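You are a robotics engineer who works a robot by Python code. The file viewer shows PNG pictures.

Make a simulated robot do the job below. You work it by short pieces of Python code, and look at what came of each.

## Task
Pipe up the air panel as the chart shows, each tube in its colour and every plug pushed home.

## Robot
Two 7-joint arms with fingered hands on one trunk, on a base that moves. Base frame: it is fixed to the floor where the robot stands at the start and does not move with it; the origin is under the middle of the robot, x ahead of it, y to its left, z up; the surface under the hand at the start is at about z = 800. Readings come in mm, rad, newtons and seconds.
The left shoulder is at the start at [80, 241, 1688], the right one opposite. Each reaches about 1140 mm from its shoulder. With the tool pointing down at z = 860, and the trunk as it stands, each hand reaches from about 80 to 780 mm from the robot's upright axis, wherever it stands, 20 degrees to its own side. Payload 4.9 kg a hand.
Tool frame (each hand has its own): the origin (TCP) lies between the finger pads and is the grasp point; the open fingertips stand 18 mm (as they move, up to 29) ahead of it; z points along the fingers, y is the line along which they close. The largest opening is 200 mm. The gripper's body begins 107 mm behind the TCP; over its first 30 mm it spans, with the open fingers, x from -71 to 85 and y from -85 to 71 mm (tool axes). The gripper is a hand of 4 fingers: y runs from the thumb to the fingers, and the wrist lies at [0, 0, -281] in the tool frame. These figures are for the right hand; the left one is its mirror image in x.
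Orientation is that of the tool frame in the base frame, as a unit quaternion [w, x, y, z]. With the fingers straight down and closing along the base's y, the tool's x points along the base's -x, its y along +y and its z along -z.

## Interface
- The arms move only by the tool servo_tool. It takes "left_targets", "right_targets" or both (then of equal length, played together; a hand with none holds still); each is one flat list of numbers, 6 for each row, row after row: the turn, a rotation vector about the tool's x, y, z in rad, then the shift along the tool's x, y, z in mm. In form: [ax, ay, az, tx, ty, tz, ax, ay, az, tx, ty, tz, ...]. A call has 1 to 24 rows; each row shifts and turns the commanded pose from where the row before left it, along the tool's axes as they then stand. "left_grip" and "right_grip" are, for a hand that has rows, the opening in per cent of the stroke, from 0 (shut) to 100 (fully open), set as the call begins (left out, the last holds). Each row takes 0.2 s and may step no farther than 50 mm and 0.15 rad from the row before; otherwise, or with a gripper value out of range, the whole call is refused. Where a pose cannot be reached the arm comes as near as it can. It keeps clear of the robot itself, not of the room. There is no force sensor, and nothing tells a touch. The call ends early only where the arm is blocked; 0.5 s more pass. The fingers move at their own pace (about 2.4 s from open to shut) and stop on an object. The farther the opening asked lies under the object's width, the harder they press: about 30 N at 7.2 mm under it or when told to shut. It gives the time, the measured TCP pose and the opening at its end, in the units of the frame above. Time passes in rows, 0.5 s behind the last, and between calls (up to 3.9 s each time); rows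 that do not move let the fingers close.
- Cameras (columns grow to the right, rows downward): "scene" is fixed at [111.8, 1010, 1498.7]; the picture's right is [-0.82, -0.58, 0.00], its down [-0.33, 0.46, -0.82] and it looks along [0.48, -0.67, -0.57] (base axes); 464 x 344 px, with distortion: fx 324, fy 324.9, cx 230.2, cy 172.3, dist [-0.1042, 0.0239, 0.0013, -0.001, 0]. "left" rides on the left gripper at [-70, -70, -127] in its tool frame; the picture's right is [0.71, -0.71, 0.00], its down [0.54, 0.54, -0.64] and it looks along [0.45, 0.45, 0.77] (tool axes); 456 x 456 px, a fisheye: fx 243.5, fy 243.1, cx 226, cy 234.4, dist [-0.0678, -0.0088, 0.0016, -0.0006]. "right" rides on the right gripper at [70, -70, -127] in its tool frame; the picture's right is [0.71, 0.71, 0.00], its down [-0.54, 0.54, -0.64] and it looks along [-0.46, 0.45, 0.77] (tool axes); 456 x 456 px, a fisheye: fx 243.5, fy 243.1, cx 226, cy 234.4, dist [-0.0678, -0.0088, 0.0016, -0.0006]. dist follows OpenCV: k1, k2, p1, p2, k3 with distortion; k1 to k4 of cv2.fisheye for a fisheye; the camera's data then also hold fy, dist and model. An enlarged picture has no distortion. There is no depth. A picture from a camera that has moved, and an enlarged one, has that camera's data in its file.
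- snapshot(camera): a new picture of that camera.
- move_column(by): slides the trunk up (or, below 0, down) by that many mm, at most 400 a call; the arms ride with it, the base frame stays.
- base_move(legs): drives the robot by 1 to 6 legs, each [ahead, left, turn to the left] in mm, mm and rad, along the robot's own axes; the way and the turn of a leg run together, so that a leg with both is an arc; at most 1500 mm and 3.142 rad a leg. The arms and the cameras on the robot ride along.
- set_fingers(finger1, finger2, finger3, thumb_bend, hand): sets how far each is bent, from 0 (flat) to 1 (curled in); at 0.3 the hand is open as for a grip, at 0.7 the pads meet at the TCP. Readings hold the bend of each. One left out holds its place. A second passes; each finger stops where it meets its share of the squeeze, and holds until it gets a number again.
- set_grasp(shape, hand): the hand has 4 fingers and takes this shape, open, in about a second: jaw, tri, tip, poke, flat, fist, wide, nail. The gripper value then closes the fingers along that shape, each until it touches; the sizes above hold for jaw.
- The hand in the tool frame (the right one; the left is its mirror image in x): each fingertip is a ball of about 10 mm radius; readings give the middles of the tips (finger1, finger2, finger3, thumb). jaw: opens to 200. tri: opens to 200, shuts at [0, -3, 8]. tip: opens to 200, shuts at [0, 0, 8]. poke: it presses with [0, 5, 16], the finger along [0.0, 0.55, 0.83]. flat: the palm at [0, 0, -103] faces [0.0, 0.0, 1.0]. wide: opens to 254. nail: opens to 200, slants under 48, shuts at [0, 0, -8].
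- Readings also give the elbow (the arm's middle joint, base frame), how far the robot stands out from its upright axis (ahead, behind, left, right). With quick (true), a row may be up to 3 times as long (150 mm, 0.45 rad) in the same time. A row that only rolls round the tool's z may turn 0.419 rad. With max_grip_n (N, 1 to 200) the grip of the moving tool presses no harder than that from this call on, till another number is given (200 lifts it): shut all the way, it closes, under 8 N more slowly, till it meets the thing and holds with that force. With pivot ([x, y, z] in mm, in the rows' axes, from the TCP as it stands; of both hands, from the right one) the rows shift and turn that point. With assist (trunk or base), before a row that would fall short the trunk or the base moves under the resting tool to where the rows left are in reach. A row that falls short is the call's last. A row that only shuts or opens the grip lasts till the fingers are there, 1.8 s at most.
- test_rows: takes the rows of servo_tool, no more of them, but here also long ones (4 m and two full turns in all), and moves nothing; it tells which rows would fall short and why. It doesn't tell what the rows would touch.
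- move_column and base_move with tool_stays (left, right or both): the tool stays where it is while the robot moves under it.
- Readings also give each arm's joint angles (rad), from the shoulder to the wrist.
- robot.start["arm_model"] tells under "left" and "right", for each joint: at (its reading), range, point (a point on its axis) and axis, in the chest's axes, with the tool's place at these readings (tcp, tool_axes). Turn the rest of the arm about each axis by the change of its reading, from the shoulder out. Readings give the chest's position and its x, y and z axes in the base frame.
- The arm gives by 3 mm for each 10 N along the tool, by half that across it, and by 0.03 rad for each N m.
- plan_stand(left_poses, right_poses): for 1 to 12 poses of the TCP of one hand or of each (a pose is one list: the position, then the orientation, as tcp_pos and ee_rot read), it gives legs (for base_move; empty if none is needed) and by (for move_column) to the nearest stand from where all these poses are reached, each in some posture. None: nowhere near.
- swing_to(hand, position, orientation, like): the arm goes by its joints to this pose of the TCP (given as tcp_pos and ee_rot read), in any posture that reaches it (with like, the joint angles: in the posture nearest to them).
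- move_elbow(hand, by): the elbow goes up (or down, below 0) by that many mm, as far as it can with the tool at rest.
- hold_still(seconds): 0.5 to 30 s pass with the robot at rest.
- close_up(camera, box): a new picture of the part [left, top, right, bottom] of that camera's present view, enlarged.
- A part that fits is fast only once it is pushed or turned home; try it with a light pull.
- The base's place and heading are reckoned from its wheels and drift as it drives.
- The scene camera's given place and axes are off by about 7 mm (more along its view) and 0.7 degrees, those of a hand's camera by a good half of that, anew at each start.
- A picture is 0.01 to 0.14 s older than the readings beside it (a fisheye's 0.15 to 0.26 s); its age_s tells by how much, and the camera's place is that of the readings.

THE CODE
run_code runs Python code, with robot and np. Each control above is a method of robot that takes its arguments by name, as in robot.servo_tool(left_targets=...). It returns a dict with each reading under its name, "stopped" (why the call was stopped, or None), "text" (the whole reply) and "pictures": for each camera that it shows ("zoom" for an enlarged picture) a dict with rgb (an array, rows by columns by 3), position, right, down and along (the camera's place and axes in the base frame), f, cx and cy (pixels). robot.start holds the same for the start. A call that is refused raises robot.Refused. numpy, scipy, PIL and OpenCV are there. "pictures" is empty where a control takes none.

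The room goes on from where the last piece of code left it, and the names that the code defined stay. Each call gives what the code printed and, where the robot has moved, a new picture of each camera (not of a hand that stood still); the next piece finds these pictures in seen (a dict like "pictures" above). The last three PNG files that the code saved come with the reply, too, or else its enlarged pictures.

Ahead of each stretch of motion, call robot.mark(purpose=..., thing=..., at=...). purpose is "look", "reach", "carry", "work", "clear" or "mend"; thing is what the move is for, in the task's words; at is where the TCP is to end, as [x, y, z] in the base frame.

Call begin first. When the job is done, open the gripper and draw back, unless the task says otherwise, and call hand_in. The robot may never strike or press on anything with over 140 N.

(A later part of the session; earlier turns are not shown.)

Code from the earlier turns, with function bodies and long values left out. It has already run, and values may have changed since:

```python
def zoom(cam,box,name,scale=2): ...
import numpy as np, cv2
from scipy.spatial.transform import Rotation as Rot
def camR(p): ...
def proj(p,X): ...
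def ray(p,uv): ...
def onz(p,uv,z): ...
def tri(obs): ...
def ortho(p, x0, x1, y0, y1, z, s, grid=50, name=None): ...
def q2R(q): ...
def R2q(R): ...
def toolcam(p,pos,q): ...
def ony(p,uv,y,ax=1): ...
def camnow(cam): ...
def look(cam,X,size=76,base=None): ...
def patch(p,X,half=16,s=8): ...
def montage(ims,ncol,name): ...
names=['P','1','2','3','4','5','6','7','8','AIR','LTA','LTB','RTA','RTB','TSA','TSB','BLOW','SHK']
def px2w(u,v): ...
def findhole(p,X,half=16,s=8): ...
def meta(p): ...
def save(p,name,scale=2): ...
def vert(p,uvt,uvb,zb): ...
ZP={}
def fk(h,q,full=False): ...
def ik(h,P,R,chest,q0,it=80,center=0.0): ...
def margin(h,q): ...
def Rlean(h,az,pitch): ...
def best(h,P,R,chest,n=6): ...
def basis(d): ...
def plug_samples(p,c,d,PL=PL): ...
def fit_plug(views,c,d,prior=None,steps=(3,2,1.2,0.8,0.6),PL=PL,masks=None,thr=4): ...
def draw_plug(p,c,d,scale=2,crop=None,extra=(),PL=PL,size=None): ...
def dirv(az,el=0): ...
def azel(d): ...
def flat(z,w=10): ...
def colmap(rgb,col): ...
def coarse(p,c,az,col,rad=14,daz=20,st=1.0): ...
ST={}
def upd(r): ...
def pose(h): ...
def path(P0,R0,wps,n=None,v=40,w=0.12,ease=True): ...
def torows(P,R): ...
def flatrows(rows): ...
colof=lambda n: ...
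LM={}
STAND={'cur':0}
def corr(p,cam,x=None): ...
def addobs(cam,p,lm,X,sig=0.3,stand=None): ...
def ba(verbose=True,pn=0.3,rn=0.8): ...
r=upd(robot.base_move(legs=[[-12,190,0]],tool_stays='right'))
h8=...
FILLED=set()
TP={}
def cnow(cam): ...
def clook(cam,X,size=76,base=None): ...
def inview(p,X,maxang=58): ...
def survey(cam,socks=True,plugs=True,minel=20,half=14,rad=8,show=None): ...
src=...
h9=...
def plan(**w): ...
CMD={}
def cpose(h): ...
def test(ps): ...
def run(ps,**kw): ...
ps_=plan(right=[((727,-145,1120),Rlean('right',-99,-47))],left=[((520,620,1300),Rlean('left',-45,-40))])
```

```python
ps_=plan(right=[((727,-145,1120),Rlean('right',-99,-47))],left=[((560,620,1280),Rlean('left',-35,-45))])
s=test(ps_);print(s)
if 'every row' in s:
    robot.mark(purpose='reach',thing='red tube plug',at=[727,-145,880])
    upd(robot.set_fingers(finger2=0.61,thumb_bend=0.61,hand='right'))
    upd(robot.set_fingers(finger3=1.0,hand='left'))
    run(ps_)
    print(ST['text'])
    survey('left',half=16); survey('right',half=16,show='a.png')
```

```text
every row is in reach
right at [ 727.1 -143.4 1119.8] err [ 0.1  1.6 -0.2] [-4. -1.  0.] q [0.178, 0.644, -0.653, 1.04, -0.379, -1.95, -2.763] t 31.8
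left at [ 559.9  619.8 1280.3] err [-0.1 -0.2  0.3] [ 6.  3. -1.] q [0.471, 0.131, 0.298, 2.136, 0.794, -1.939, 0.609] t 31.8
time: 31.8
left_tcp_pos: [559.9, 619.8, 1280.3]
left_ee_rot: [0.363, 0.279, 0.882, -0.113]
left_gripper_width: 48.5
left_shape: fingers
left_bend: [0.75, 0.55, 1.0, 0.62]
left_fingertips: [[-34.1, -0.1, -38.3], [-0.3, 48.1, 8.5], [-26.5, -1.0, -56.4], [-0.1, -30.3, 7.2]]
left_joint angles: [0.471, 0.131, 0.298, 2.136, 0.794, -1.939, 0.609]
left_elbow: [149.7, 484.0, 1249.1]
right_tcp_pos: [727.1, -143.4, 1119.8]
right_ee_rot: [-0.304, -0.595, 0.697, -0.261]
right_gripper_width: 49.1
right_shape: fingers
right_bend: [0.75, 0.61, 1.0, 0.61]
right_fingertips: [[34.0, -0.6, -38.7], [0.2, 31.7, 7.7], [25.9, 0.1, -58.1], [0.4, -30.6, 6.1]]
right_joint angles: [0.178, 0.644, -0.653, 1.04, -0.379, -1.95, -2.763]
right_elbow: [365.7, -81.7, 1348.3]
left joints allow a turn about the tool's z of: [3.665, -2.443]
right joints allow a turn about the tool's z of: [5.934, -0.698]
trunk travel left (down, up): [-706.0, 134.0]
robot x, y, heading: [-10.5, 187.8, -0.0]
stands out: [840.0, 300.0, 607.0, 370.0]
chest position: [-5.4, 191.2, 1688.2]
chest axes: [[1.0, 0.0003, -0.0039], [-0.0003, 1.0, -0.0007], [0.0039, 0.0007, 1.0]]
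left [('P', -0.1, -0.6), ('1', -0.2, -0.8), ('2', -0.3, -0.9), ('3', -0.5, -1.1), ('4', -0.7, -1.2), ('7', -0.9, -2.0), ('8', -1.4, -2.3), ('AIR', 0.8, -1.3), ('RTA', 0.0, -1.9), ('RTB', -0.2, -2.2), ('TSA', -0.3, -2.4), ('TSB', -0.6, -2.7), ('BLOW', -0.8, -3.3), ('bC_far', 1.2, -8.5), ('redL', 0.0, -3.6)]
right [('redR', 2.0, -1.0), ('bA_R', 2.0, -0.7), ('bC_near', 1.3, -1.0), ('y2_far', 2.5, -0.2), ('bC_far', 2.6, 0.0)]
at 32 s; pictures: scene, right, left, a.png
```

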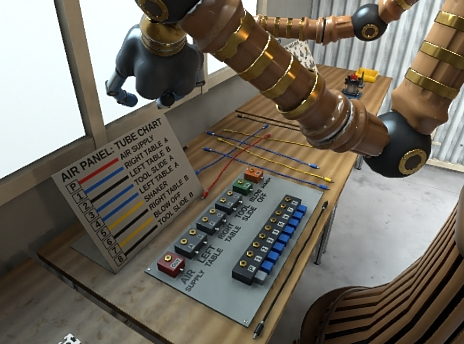

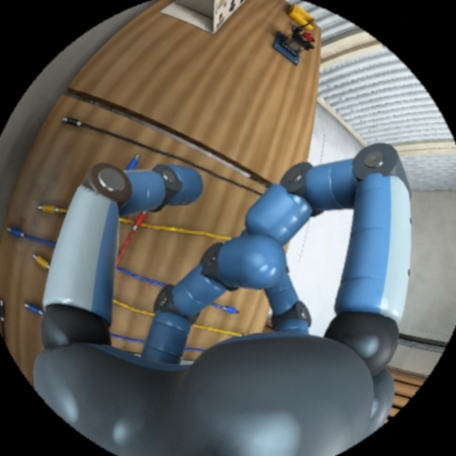

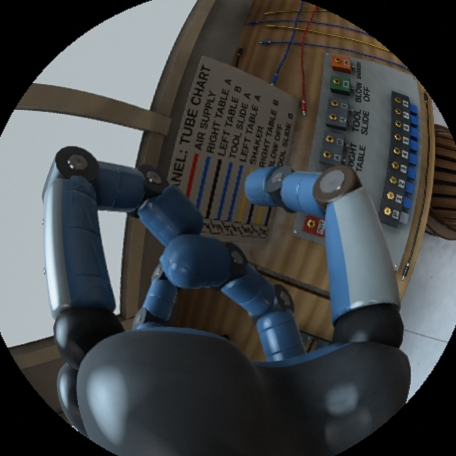

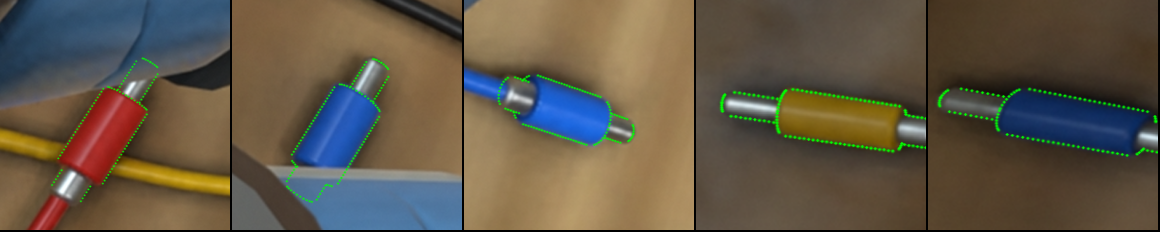

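```python
ba()
robot.mark(purpose='reach',thing='red tube plug',at=[727,-145,880])
r=upd(robot.move_column(by=-240)); CMD.clear()
print(r['text'])
survey('left',half=16); survey('right',half=16,show='a.png')
ba()
for n in ['P','8','AIR','SHK','U:redR']: print(n,LM[n].round(1))
```

```text
scene [-3.5  0.3 -3.7  4.4  5.  -8.8] sd [2.1 1.2 1.6 0.9 1.4 1.2]
left [-0.7  1.4 -2.5 -5.1  2.4 -2.7] sd [1.2 1.4 0.8 1.4 1.5 1.6]
right [ 1.3  1.2 -0.   1.1  3.9 -0.7] sd [1.2 1.1 0.8 1.8 1.8 1.5]
table 800.2 1.1 sock 845.6 stands [-1.1 -2.1  0.7]
res rms 0.22 [('scene', 'T:y1_near', 0.7), ('left', 'T:y1_near', 0.7), ('left', 'T:bC_far', 0.6), ('scene', 'T:y2_near', 0.4)]
pose dev [0.05 0.15 0.23 1.13 0.11 0.82]
time: 35.3
left_tcp_pos: [558.8, 619.5, 1039.0]
left_ee_rot: [0.365, 0.279, 0.881, -0.113]
left_gripper_width: 48.5
left_shape: fingers
left_bend: [0.75, 0.55, 1.0, 0.62]
left_fingertips: [[-34.1, -0.1, -38.3], [-0.3, 48.1, 8.5], [-26.5, -1.0, -56.4], [-0.1, -30.3, 7.2]]
left_joint angles: [0.475, 0.129, 0.295, 2.133, 0.794, -1.936, 0.607]
left_elbow: [148.9, 485.8, 1010.2]
right_tcp_pos: [725.4, -145.5, 880.8]
right_ee_rot: [-0.303, -0.594, 0.698, -0.26]
right_gripper_width: 49.1
right_shape: fingers
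right_bend: [0.75, 0.61, 1.0, 0.61]
right_fingertips: [[34.0, -0.6, -38.7], [0.2, 31.7, 7.7], [25.9, 0.1, -58.1], [0.4, -30.6, 6.1]]
right_joint angles: [0.173, 0.642, -0.641, 1.035, -0.386, -1.944, -2.765]
right_elbow: [363.6, -74.8, 1110.2]
trunk travel left (down, up): [-466.0, 374.0]
robot x, y, heading: [-10.5, 187.8, -0.0]
stands out: [839.0, 300.0, 607.0, 371.0]
chest position: [-6.0, 191.6, 1449.7]
chest axes: [[1.0, 0.0003, -0.0037], [-0.0003, 1.0, -0.0007], [0.0037, 0.0007, 1.0]]
left [('P', -1.7, 0.7), ('1', -1.6, 0.7), ('2', -1.5, 0.8), ('3', -1.4, 1.1), ('4', -1.5, 1.4), ('AIR', -2.7, 0.4), ('LTB', -2.6, 1.1), ('RTA', -2.9, 1.5), ('RTB', -2.9, 1.9), ('TSA', -2.7, 2.4), ('redL', -3.5, 3.0)]
right [('redR', 1.5, -0.3), ('bA_R', 1.1, -0.5)]
scene [-4.4  1.3 -3.9  4.3  5.3 -8.9] sd [1.9 1.1 1.6 0.9 1.3 1.1]
left [-2.2  0.7 -1.7 -4.7  2.6 -1.9] sd [1.1 1.2 0.7 1.2 1.4 1.4]
right [ 0.7  1.   0.9  1.8  3.4 -0.4] sd [1.  0.9 0.8 1.7 1.5 1.4]
table 798.6 1.0 sock 844.0 stands [-1.  -1.3  0.2]
res rms 0.25 [('scene', 'T:y1_near', 0.8), ('left', 'T:redL', 0.7), ('left', 'T:bC_far', 0.6), ('left', 'T:redL', 0.6)]
pose dev [0.52 0.24 0.19 2.21 1.18 0.5 ]
P [399.5 542.8 844. ]
8 [427.3 239.8 844. ]
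AIR [568.4 643.6 844. ]
SHK [612.2 165.3 844. ]
U:redR [ 725.9 -155.3  810. ]
at 35 s; pictures: scene, right, left, a.png
```

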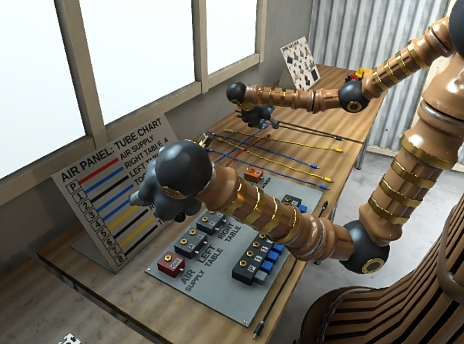

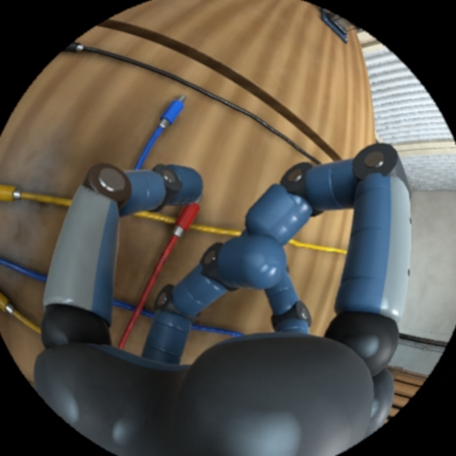

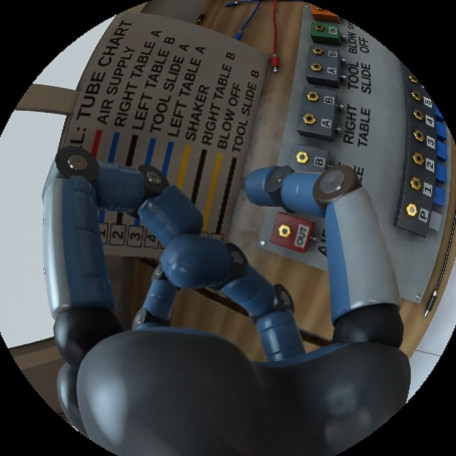

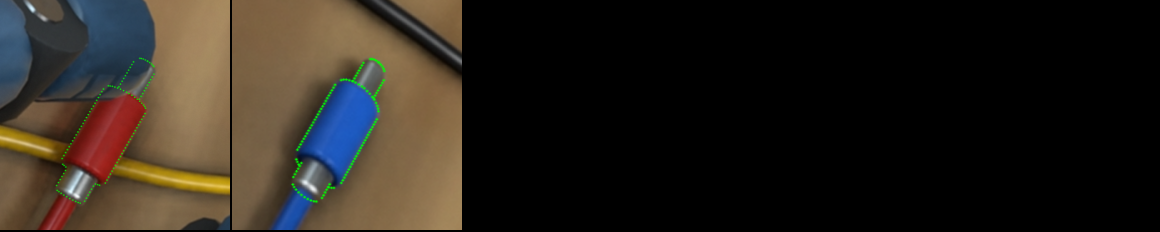

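```python
src=open('helper.py').read().replace("pn=0.3,rn=0.8","pn=0.5,rn=1.8"); open('helper.py','w').write(src)
exec(src[src.index('def ba('):src.index('FILLED=set()')])
ba()
X=LM['U:redR']; print(X)
d=dirv(-99,-10)
v1=clook('right',X,110); v2=clook('scene',X,78); v0=corr(ZP['redR'][0],'right'); v0['position']=v0['position']+np.array([1.0,1.3,0])
c,d,q=fit_plug([v0,v1,v2],X+10*d,d,steps=(2,1.5,1,0.7))
print(c,azel(d),q)
montage([draw_plug(v,c,d,3,36,size=400) for v in (v0,v1,v2)],3,'a.png')
t=toolcam(camnow('right'),ST['right_tcp_pos'],ST['right_ee_rot']); print(t['position'],camR(t))
t=toolcam(camnow('left'),ST['left_tcp_pos'],ST['left_ee_rot']); print(t['position'],camR(t))
```

```text
scene [-3.7  1.2 -2.7  4.2  4.8 -9.3] sd [2.1 1.3 1.7 0.9 1.5 1.2]
left [-1.3  0.5 -1.6 -3.6  1.9 -3. ] sd [1.1 1.3 1.  1.6 1.8 1.8]
right [ 0.5  0.6  1.3  1.1  3.2 -0.8] sd [1.2 1.1 1.  2.  1.9 1.8]
table 798.4 1.2 sock 843.7 stands [-0.9 -1.5 -0.1]
res rms 0.18 [('scene', 'T:y1_near', 0.7), ('left', 'T:y1_near', 0.4), ('scene', 'T:bC_near', 0.4), ('left', 'T:redL', 0.4)]
pose dev [0.56 0.18 0.4  3.76 1.95 0.88]
[ 726.02032585 -155.34586354  809.82554778]
[ 725.0460174  -165.42404254  808.99964536] (-97.6, -3.2) (328, 335, 0.08)
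[  69.00911042  -69.89675091 -127.8359374 ] [[ 7.08472651e-01  7.05860610e-01 -3.17267815e-05]
 [-5.41602368e-01  5.43685960e-01 -6.41153821e-01]
 [-4.52569257e-01  4.54218008e-01  7.67445033e-01]]
[ -69.1245133   -70.35874463 -127.83179853] [[ 7.06308298e-01 -7.07945948e-01 -7.29780519e-04]
 [ 5.41624052e-01  5.41022684e-01 -6.43377914e-01]
 [ 4.55845608e-01  4.53943383e-01  7.65609252e-01]]
at 35 s; pictures: a.png
```

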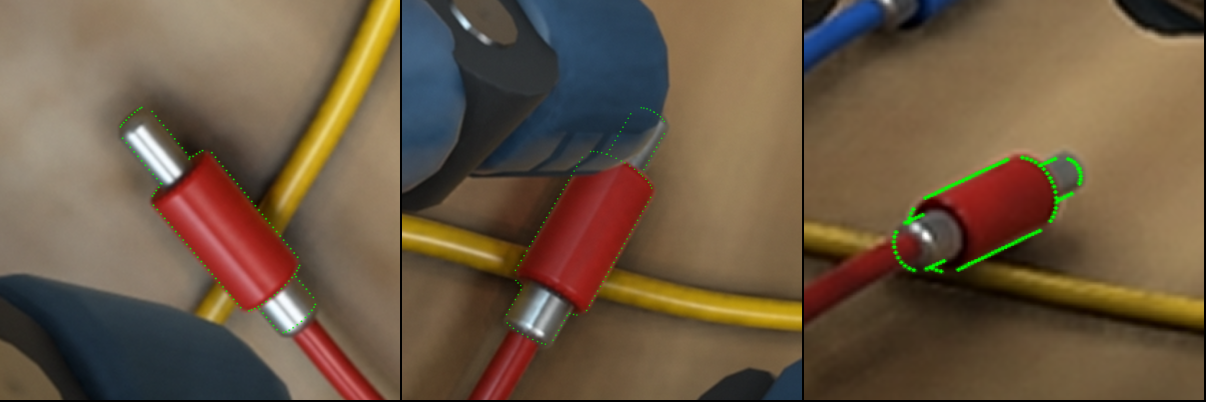

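```python
G=np.array([0,0,4.])
Rg=Rlean('right',-97.6,-48); Gw=c-17*d+np.array([0,0,3.5]); Pg=Gw-Rg@G
print(Pg)
robot.mark(purpose='reach',thing='red tube plug',at=Pg.tolist())
upd(robot.set_fingers(finger2=0.635,thumb_bend=0.635,hand='right'))
ps_=plan(right=[(Pg+[0,0,25],Rg),(Pg,Rg)],v=18)
print(test(ps_)); run(ps_)
print(ST['right_fingertips'])
v1=clook('right',Gw,130); v2=clook('scene',Gw,78)
p_,R_=pose('right'); tips=[p_+R_@np.array(t) for t in ST['right_fingertips']]
print(np.round(tips,1))
montage([draw_plug(v,c,d,3,50,size=560,extra=tips) for v in (v1,v2)],2,'a.png')
```

```text
[ 727.67732251 -145.65309593  816.13923972]
every row is in reach
right at [ 727.6 -141.8  817.2] err [-0.1  3.9  1.1] [-3.  6. -0.] q [0.105, 0.67, -0.637, 0.806, -0.356, -1.791, -2.676] t 37.6
[[34.0, -0.6, -38.7], [2.5, 27.0, 8.5], [25.9, 0.1, -58.1], [-0.3, -25.1, 6.0]]
[[ 729.3 -135.8  868.3]
 [ 699.8 -146.2  813.6]
 [ 731.3 -116.   875.2]
 [ 751.9 -149.4  812.8]]
at 38 s; pictures: scene, right, a.png
```

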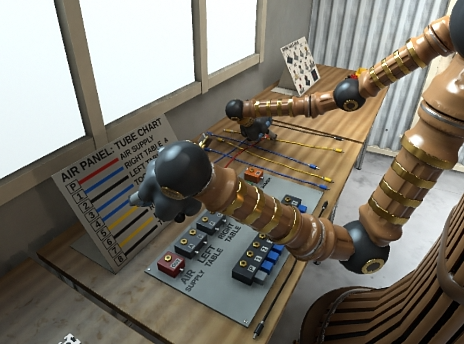

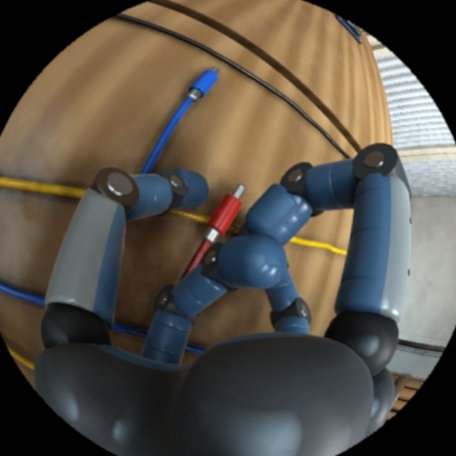

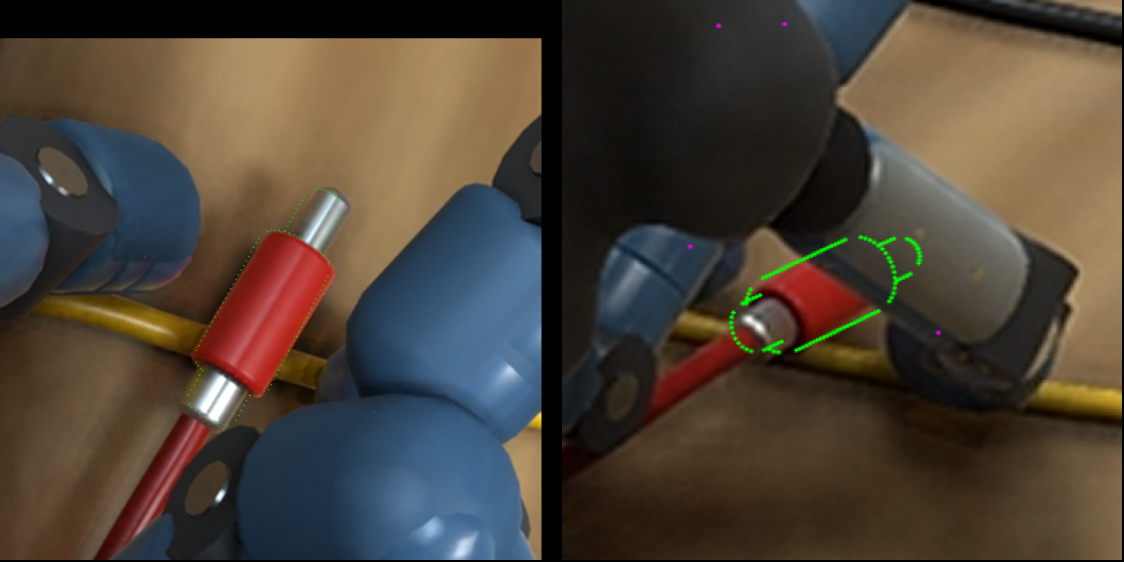

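```python
P_,R_=cpose('right')
run(plan(right=[(P_+2.5*d,R_)]))
r=upd(robot.set_fingers(finger2=0.73,thumb_bend=0.73,hand='right'))
print(ST['right_fingertips'],ST['right_bend'],ST['right_tcp_pos'])
r=upd(robot.hold_still(seconds=0.6))
print(ST['right_fingertips'],ST['right_bend'],ST['right_tcp_pos'])
v1=clook('right',Gw,130); v2=clook('scene',Gw,78)
p_,R_=pose('right'); tips=[p_+R_@np.array(t) for t in ST['right_fingertips']]
print(np.round(tips,1))
montage([draw_plug(v,c,d,3,50,size=560,extra=tips) for v in (v1,v2)],2,'a.png')
```

```text
right at [ 727.8 -144.8  816.5] err [0.5 3.3 0.5] [ 0.  5. -1.] q [0.108, 0.668, -0.637, 0.812, -0.356, -1.791, -2.679] t 38.5
[[34.0, -0.6, -38.7], [5.4, 24.7, 13.8], [25.9, 0.1, -58.1], [-0.1, 0.5, 3.0]] [0.75, 0.62, 1.0, 0.78] [730.7, -144.5, 819.4]
[[34.0, -0.6, -38.7], [3.8, 25.1, 12.8], [25.9, 0.1, -58.1], [-0.6, -0.6, 4.5]] [0.75, 0.62, 1.0, 0.77] [730.9, -145.2, 821.2]
[[ 732.5 -139.2  872.3]
 [ 704.4 -153.9  815.6]
 [ 734.4 -119.4  879.2]
 [ 731.1 -148.2  817.8]]
at 42 s; pictures: scene, right, a.png
```

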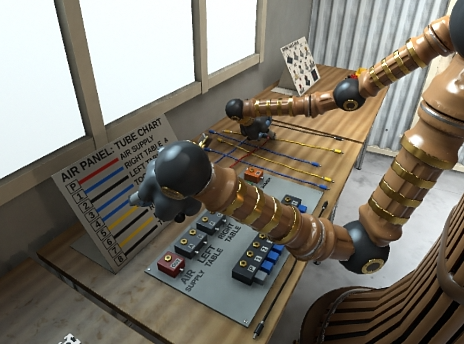

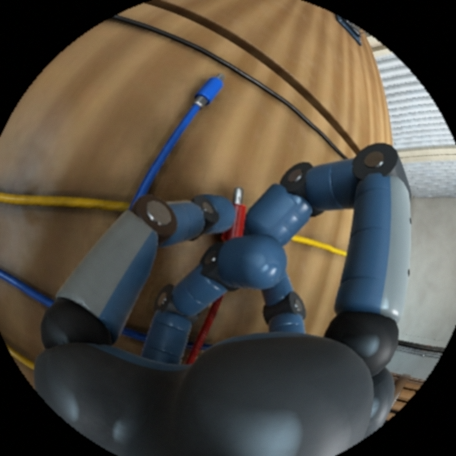

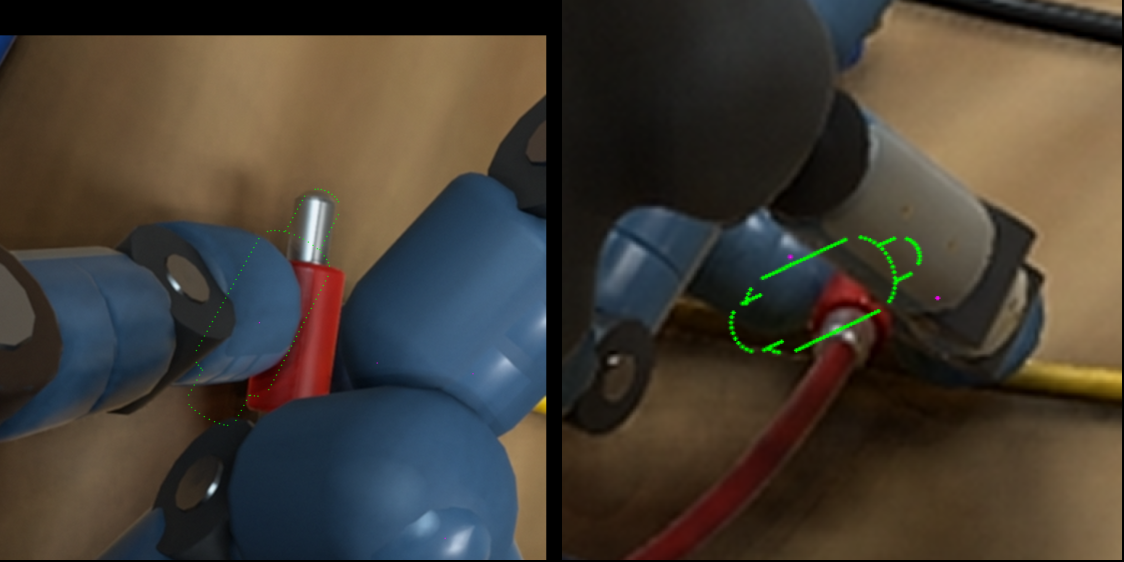

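```python
P_,R_=cpose('right')
robot.mark(purpose='carry',thing='red tube plug',at=(P_+[0,0,18]).tolist())
run(plan(right=[(P_+[0,0,18],R_)],v=9))
print(ST['right_fingertips'],ST['right_bend'],ST['right_tcp_pos'])
p_,R_=pose('right'); Gw=p_+R_@G
v1=clook('right',Gw,130); v2=clook('scene',Gw,78)
save(v1,'a.png',1.5); save(v2,'b.png',1.5)
```

```text
right at [ 728.1 -146.6  832.3] err [ 0.8  1.5 -1.7] [-0.  0.  1.] q [0.136, 0.653, -0.646, 0.887, -0.372, -1.831, -2.707] t 42.7
[[34.0, -0.6, -38.7], [-11.4, 18.3, 10.7], [25.9, 0.1, -58.1], [-0.2, -8.7, 4.0]] [0.75, 0.65, 1.0, 0.69] [728.1, -146.6, 832.3]
at 43 s; pictures: scene, right, a.png, b.png
```

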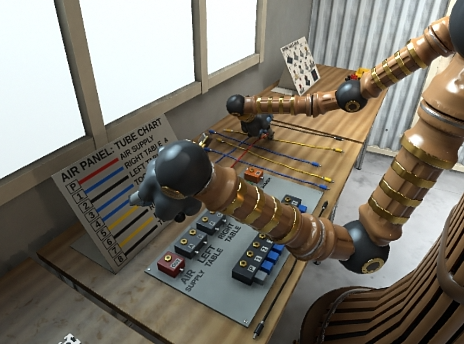

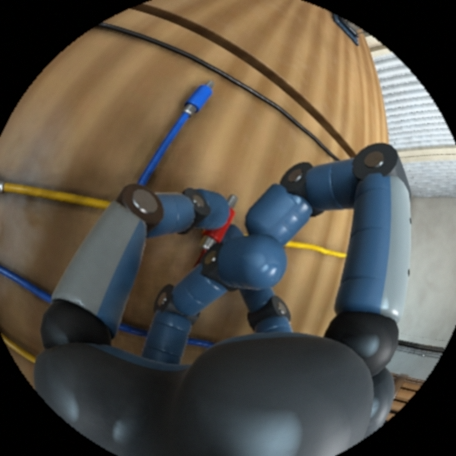

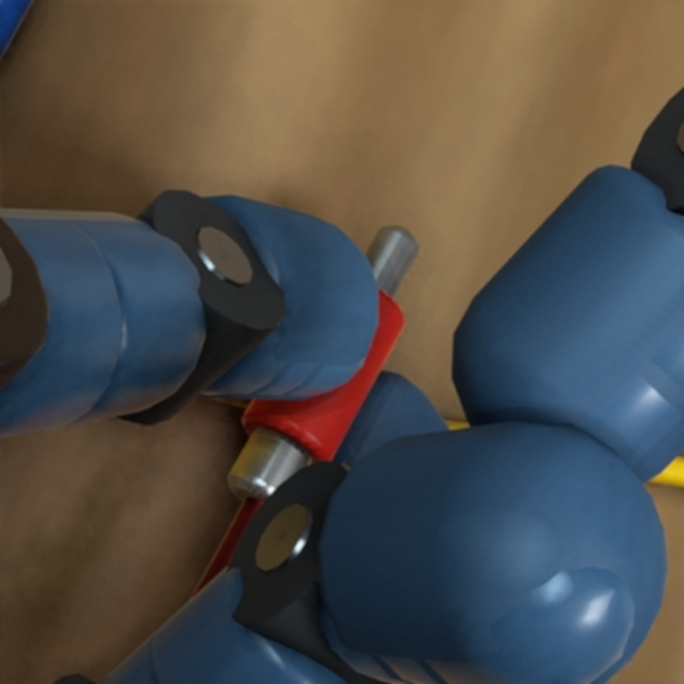

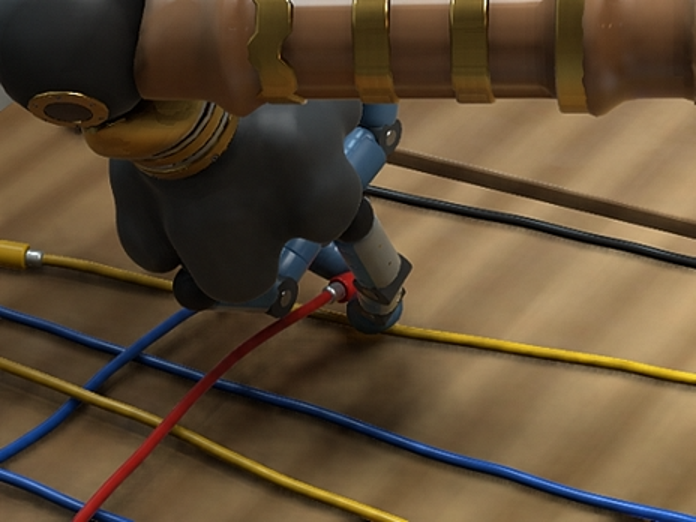

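```python
r=upd(robot.hold_still(seconds=0.5))
print(ST['right_fingertips'],ST['right_bend'],ST['right_tcp_pos'])
p_,R_=pose('right')
mid=(np.array(ST['right_fingertips'][1])+ST['right_fingertips'][3])/2
v1=clook('right',Gw,130); v2=clook('scene',Gw,78)
d0=dirv(-97,0); c0=p_+R_@mid+17*d0
c1,d1,q=fit_plug([v1,v2],c0,d0,steps=(4,3,2,1.5,1,0.7))
print(c1,azel(d1),q,'tool',R_.T@(c1-p_),R_.T@d1)
montage([draw_plug(v,c1,d1,3,50,size=560) for v in (v1,v2)],2,'a.png')
```

```text
[[34.0, -0.6, -38.7], [-17.9, 17.3, 10.5], [25.9, 0.1, -58.1], [-0.5, -1.7, 0.1]] [0.75, 0.65, 1.0, 0.78] [728.2, -147.7, 836.1]
[ 715.24440081 -161.05192214  826.73242112] (-104.8, 1.3) (97, 108, 0.14) tool [ 2.93835764 11.06859822 17.39899701] [0.676198   0.12568298 0.72592015]
at 44 s; pictures: scene, a.png
```

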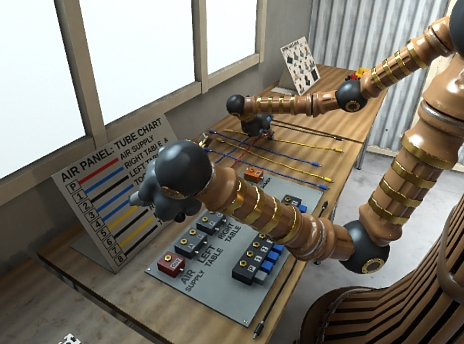

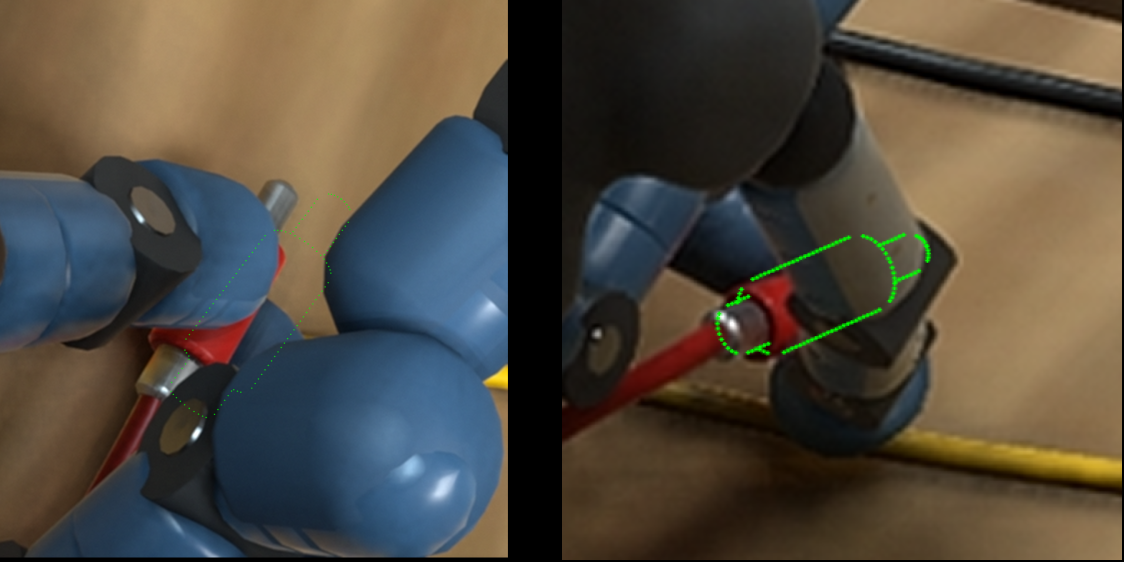

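```python
P_,R_=cpose('right')
robot.mark(purpose='mend',thing='red tube plug',at=(P_+[0,0,-8]).tolist())
run(plan(right=[(P_+[0,0,-8],R_)],v=9),max_grip_n=10)
print(ST['right_fingertips'],ST['right_bend'],ST['right_tcp_pos'])
r=upd(robot.hold_still(seconds=0.5))
print(ST['right_fingertips'],ST['right_bend'],ST['right_tcp_pos'])
v1=clook('right',Gw,130); v2=clook('scene',Gw,78)
save(v1,'a.png',1.5); save(v2,'b.png',1.5)
```

```text
right at [ 729.2 -145.   833.6] err [1.9 3.1 7.6] [-6. 10. -0.] q [0.122, 0.668, -0.642, 0.85, -0.365, -1.824, -2.704] t 44.8
[[34.0, -0.6, -38.7], [-14.3, 16.1, 12.0], [25.9, 0.1, -58.1], [-0.1, -4.1, 2.5]] [0.75, 0.65, 1.0, 0.76] [729.2, -145.0, 833.6]
[[34.0, -0.6, -38.7], [-14.8, 16.8, 12.0], [25.9, 0.1, -58.1], [-0.1, -4.1, 2.5]] [0.75, 0.65, 1.0, 0.76] [729.2, -144.5, 833.8]
at 45 s; pictures: scene, right, a.png, b.png
```

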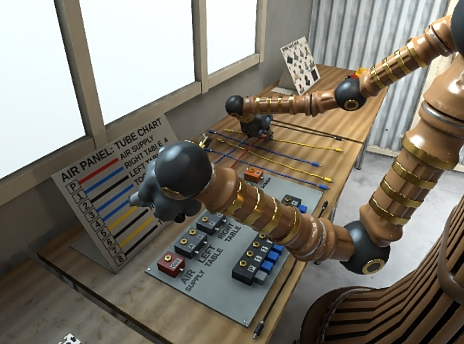

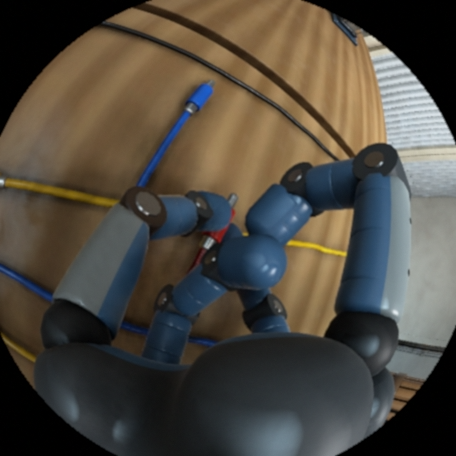

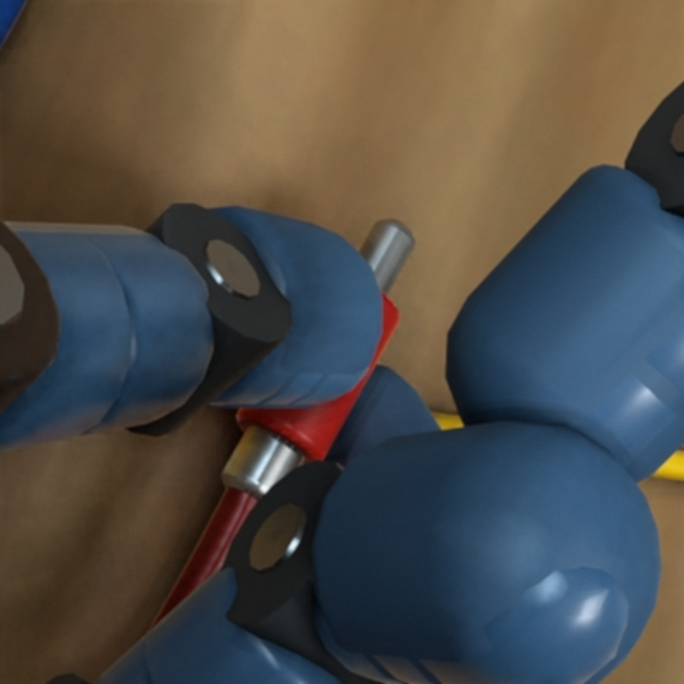

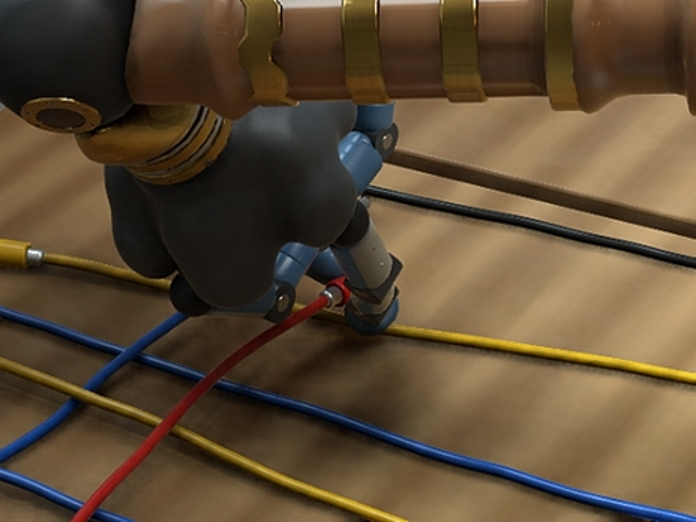

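```python
r=upd(robot.set_fingers(finger2=0.62,thumb_bend=0.62,hand='right'))
print(ST['right_fingertips'],ST['right_bend'],ST['right_tcp_pos'])
r=upd(robot.hold_still(seconds=0.8))
print(ST['right_fingertips'],ST['right_bend'],ST['right_tcp_pos'],cpose('right')[0])
v1=clook('right',Gw,130); v2=clook('scene',Gw,78)
save(v1,'a.png',1.5); save(v2,'b.png',1.5)
```

```text
[[34.0, -0.6, -38.7], [-2.3, 19.5, 11.2], [25.9, 0.1, -58.1], [-0.4, -22.9, 6.7]] [0.75, 0.65, 1.0, 0.65] [728.1, -147.5, 825.2]
[[34.0, -0.6, -38.7], [-0.9, 26.5, 9.6], [25.9, 0.1, -58.1], [-0.1, -24.4, 3.9]] [0.75, 0.62, 1.0, 0.63] [727.9, -147.2, 825.3] [ 727.34818097 -148.12728414  825.9976115 ]
at 48 s; pictures: scene, right, a.png, b.png
```

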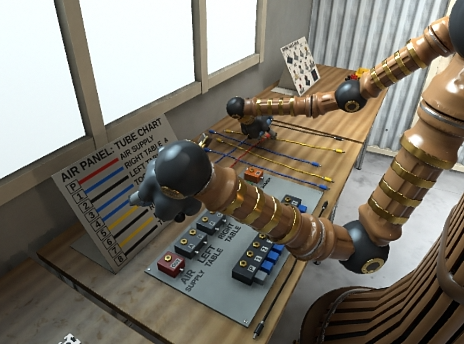

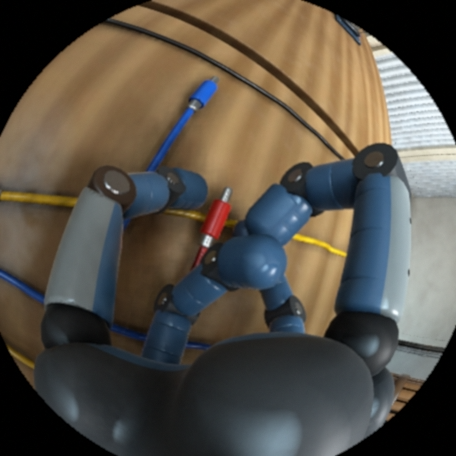

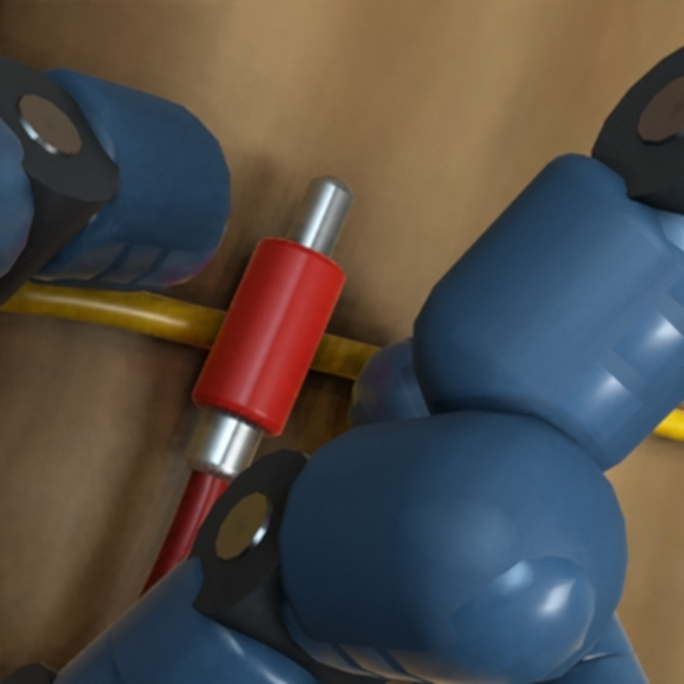

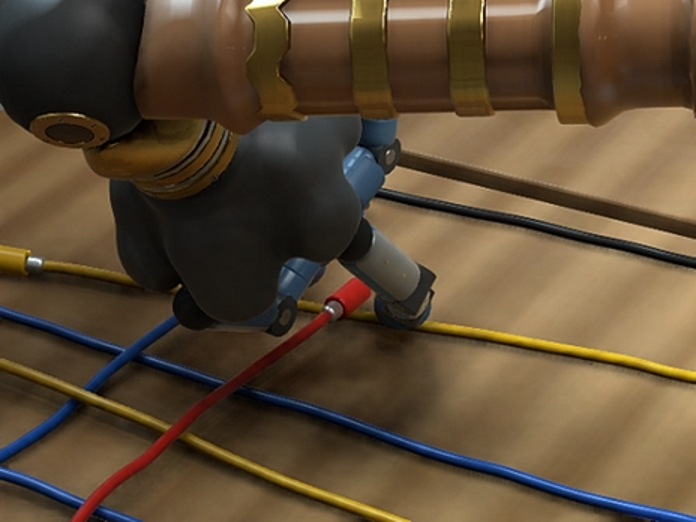

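```python
c0,d0,sc=coarse(v1,np.array([725,-165,810.]),-100,'red',rad=10)
c,d,q=fit_plug([v1,v2],c0,d0,steps=(2,1.5,1,0.7))
print(c,azel(d),q)
upd(robot.set_fingers(finger2=0.648,thumb_bend=0.648,hand='right'))
print(ST['right_fingertips'],ST['right_bend'],ST['right_tcp_pos'])
montage([draw_plug(v,c,d,3,50,size=560) for v in (v1,v2)],2,'a.png')
```

```text
[ 727.98226754 -165.04012347  809.35683308] (-89.2, 0.3) (194, 208, 0.07)
[[34.0, -0.6, -38.7], [0.1, 25.4, 8.4], [25.9, 0.1, -58.1], [0.0, -16.7, 0.3]] [0.75, 0.64, 1.0, 0.64] [727.9, -147.2, 825.3]
at 49 s; pictures: scene, right, a.png
```

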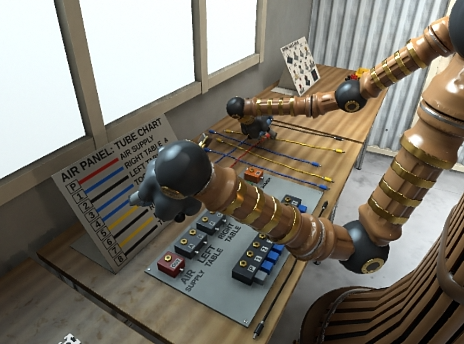

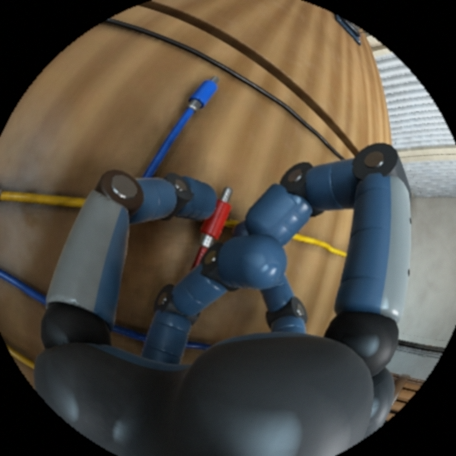

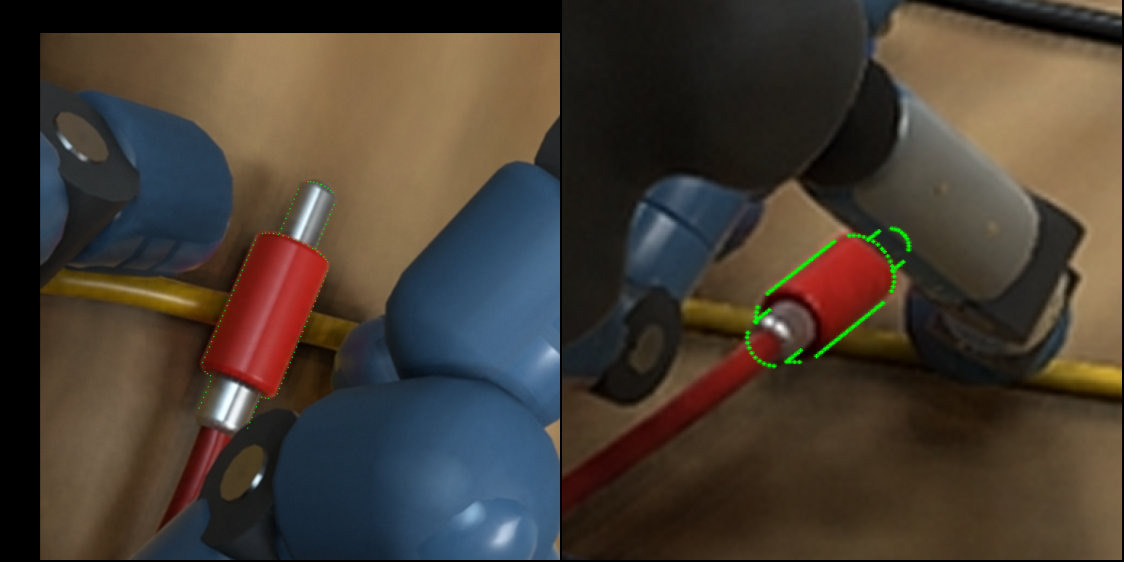

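```python
r=upd(robot.hold_still(seconds=0.6))
print(ST['right_fingertips'],ST['right_bend'],ST['right_tcp_pos'])
```

```text
[[34.0, -0.6, -38.7], [0.1, 25.4, 8.4], [25.9, 0.1, -58.1], [-0.3, -18.3, 0.9]] [0.75, 0.64, 1.0, 0.64] [727.9, -147.2, 825.2]
at 49 s; pictures: scene
```

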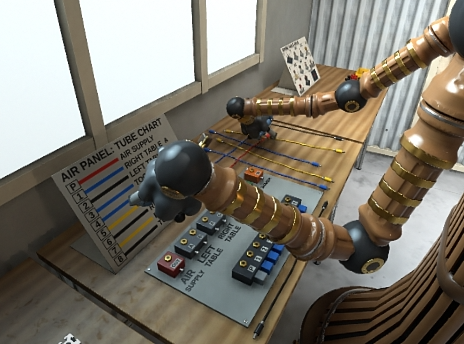

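```python
upd(robot.set_fingers(finger2=0.55,thumb_bend=0.55,hand='right'))
print(ST['right_fingertips'],ST['right_bend'],ST['right_tcp_pos'])
upd(robot.set_fingers(finger2=0.648,thumb_bend=0.648,hand='right'))
print(ST['right_fingertips'],ST['right_bend'],ST['right_tcp_pos'])
r=upd(robot.hold_still(seconds=0.6))
print(ST['right_fingertips'],ST['right_bend'],ST['right_tcp_pos'])
```

```text
[[34.0, -0.6, -38.7], [0.2, 34.0, 7.9], [25.9, 0.1, -58.1], [0.2, -33.8, 2.2]] [0.75, 0.6, 1.0, 0.57] [727.9, -147.2, 825.2]
[[34.0, -0.6, -38.7], [0.0, 25.7, 7.6], [25.9, 0.1, -58.1], [-0.5, -26.1, 7.2]] [0.75, 0.63, 1.0, 0.63] [727.9, -147.2, 825.2]
[[34.0, -0.6, -38.7], [-0.4, 25.3, 8.9], [25.9, 0.1, -58.1], [0.5, -21.1, 5.1]] [0.75, 0.64, 1.0, 0.64] [727.9, -147.2, 825.2]
at 53 s; pictures: scene, right
```

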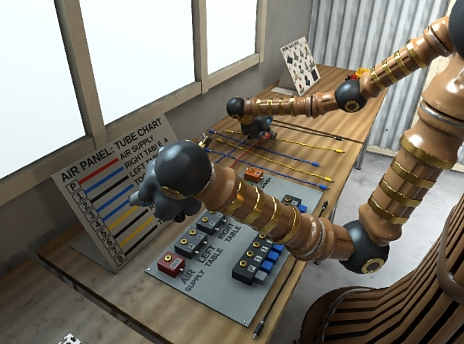

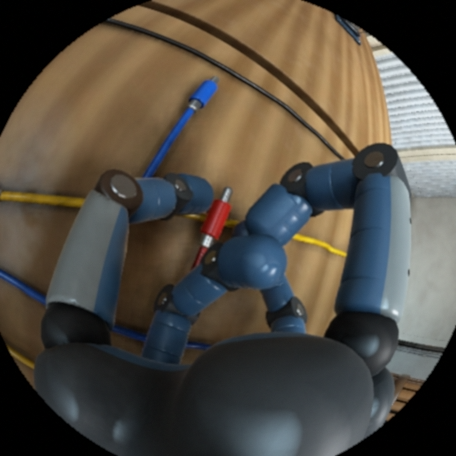

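```python
p_,R_=pose('right'); T2=p_+R_@np.array(ST['right_fingertips'][1]); print(T2)
v2=clook('scene',T2+[0,10,20],78); save(v2,'b.png',2.2)
v1=zoom('right',[190,180,340,340],'a.png')
```

```text
[ 701.98377638 -150.10130199  818.92371128]
at 53 s; pictures: b.png, a.png
```

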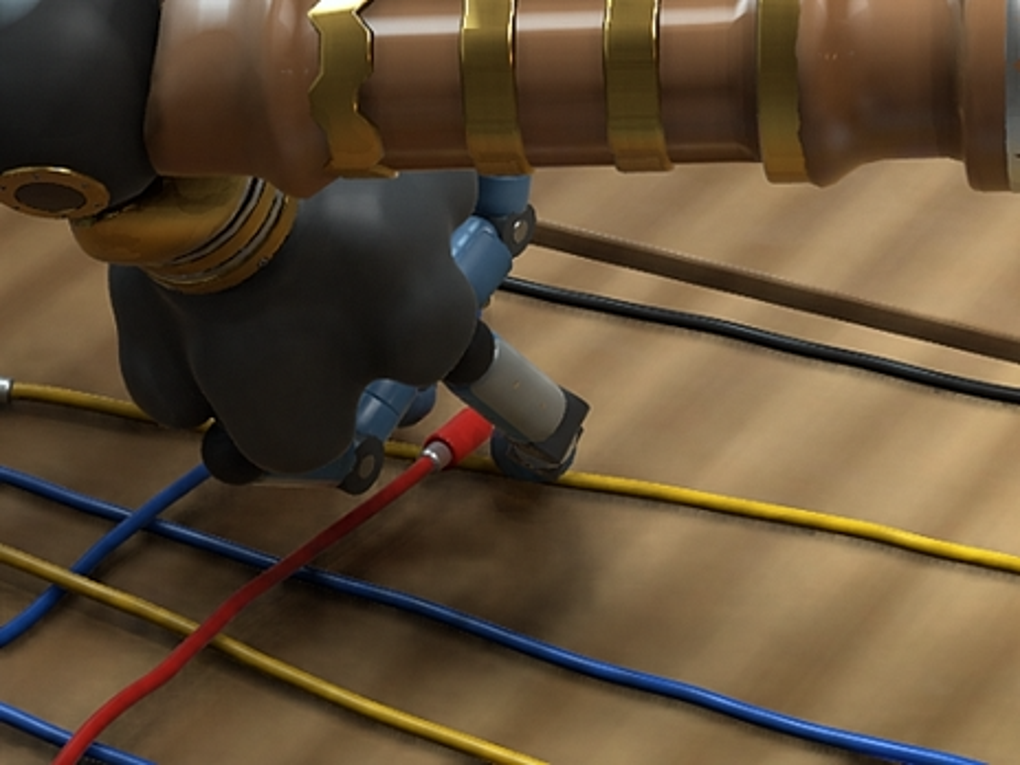

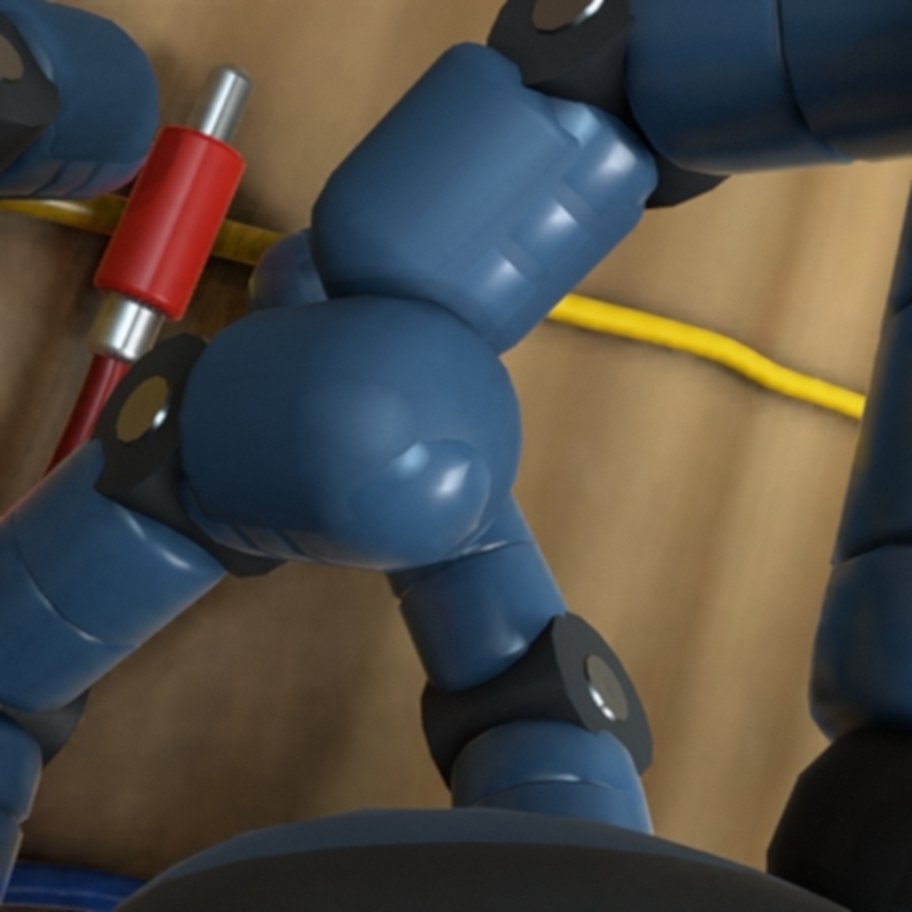

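```python
G=np.array([0,0,5.])
Rg=Rlean('right',azel(d)[0],-48); Gw=c-16*d+np.array([0,0,4.5]); Pg=Gw-Rg@G
print(Pg)
robot.mark(purpose='reach',thing='red tube plug',at=Pg.tolist())
run(plan(right=[(Pg+[0,0,16],Rg)],v=10,wr=0.08))
print(ST['right_fingertips'],ST['right_bend'])
r=upd(robot.hold_still(seconds=0.5))
print(ST['right_fingertips'],ST['right_bend'],ST['right_tcp_pos'])
```

```text
[ 727.71765845 -145.32647235  817.10507346]
right at [ 729.3 -142.7  831. ] err [ 1.6  2.6 -2.1] [2. 5. 4.] q [0.204, 0.578, -0.712, 1.031, -0.419, -1.792, -2.827] t 53.6
[[34.0, -0.6, -38.7], [-0.4, 25.3, 8.9], [25.9, 0.1, -58.1], [0.5, -21.1, 5.1]] [0.75, 0.64, 1.0, 0.64]
[[34.0, -0.6, -38.7], [-0.4, 25.3, 8.9], [25.9, 0.1, -58.1], [0.5, -21.1, 5.1]] [0.75, 0.64, 1.0, 0.64] [729.6, -143.0, 831.0]
at 54 s; pictures: scene, right
```

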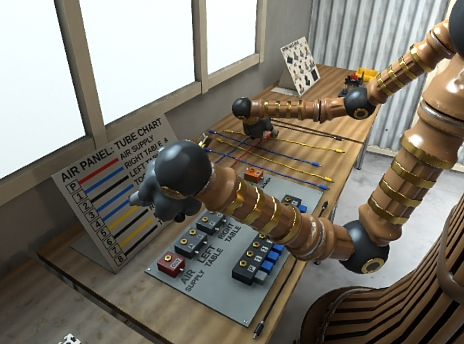

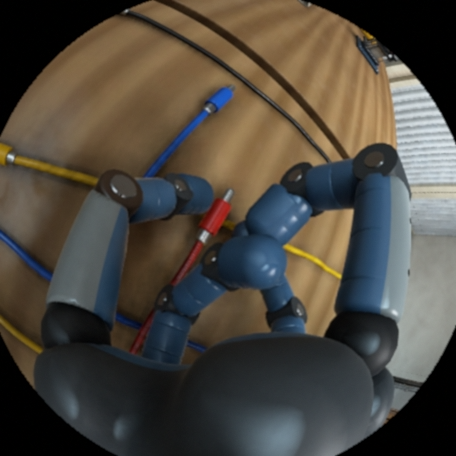

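```python
upd(robot.set_fingers(finger2=0.665,hand='right'))
print(ST['right_fingertips'],ST['right_bend'],ST['right_tcp_pos'])
r=upd(robot.hold_still(seconds=0.6))
print(ST['right_fingertips'],ST['right_bend'],ST['right_tcp_pos'])
```

```text
[[34.0, -0.6, -38.7], [-0.3, 20.0, 8.4], [25.9, 0.1, -58.1], [0.5, -21.1, 5.1]] [0.75, 0.66, 1.0, 0.64] [729.7, -143.0, 831.0]
[[34.0, -0.6, -38.7], [-0.3, 19.9, 7.4], [25.9, 0.1, -58.1], [0.5, -21.1, 5.1]] [0.75, 0.66, 1.0, 0.64] [729.7, -143.0, 831.0]
at 56 s; pictures: scene
```

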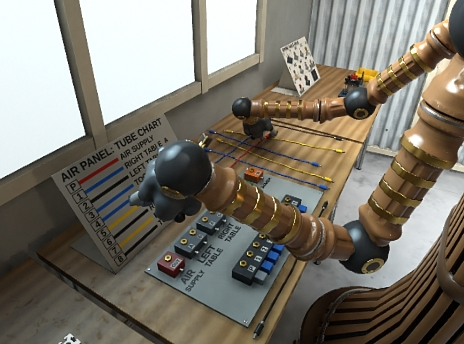

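```python
Pg2=Pg+np.array([-1,-1.5,2.8])
run(plan(right=[(Pg2,Rg)],v=7))
print(ST['right_fingertips'],ST['right_bend'])
p_,R_=pose('right'); print(np.round([p_+R_@np.array(ST['right_fingertips'][i]) for i in(1,3)],1))
v1=clook('right',Gw,110); v2=clook('scene',Gw,78)
c,d,q=fit_plug([v1,v2],c,d,steps=(2,1.5,1,0.7)); print(c,azel(d),q,'tool',R_.T@(c-16*d-p_),R_.T@d)
montage([draw_plug(v,c,d,3,45,size=560) for v in (v1,v2)],2,'a.png')
```

```text
right at [ 726.4 -144.4  821.2] err [-0.3  2.4  1.3] [1. 5. 1.] q [0.199, 0.576, -0.71, 1.002, -0.419, -1.772, -2.812] t 56.4
[[34.0, -0.6, -38.7], [1.0, 19.0, 7.7], [25.9, 0.1, -58.1], [0.5, -21.1, 5.1]] [0.75, 0.67, 1.0, 0.64]
[[ 707.5 -151.1  816.9]
 [ 747.5 -148.2  818. ]]
[ 728.38684488 -164.47449202  809.70846509] (-88.4, 3.3) (201, 223, 0.11) tool [-6.43884984 -1.55135536 11.36889279] [ 0.71104702 -0.01227004  0.7030374 ]
at 56 s; pictures: scene, right, a.png
```

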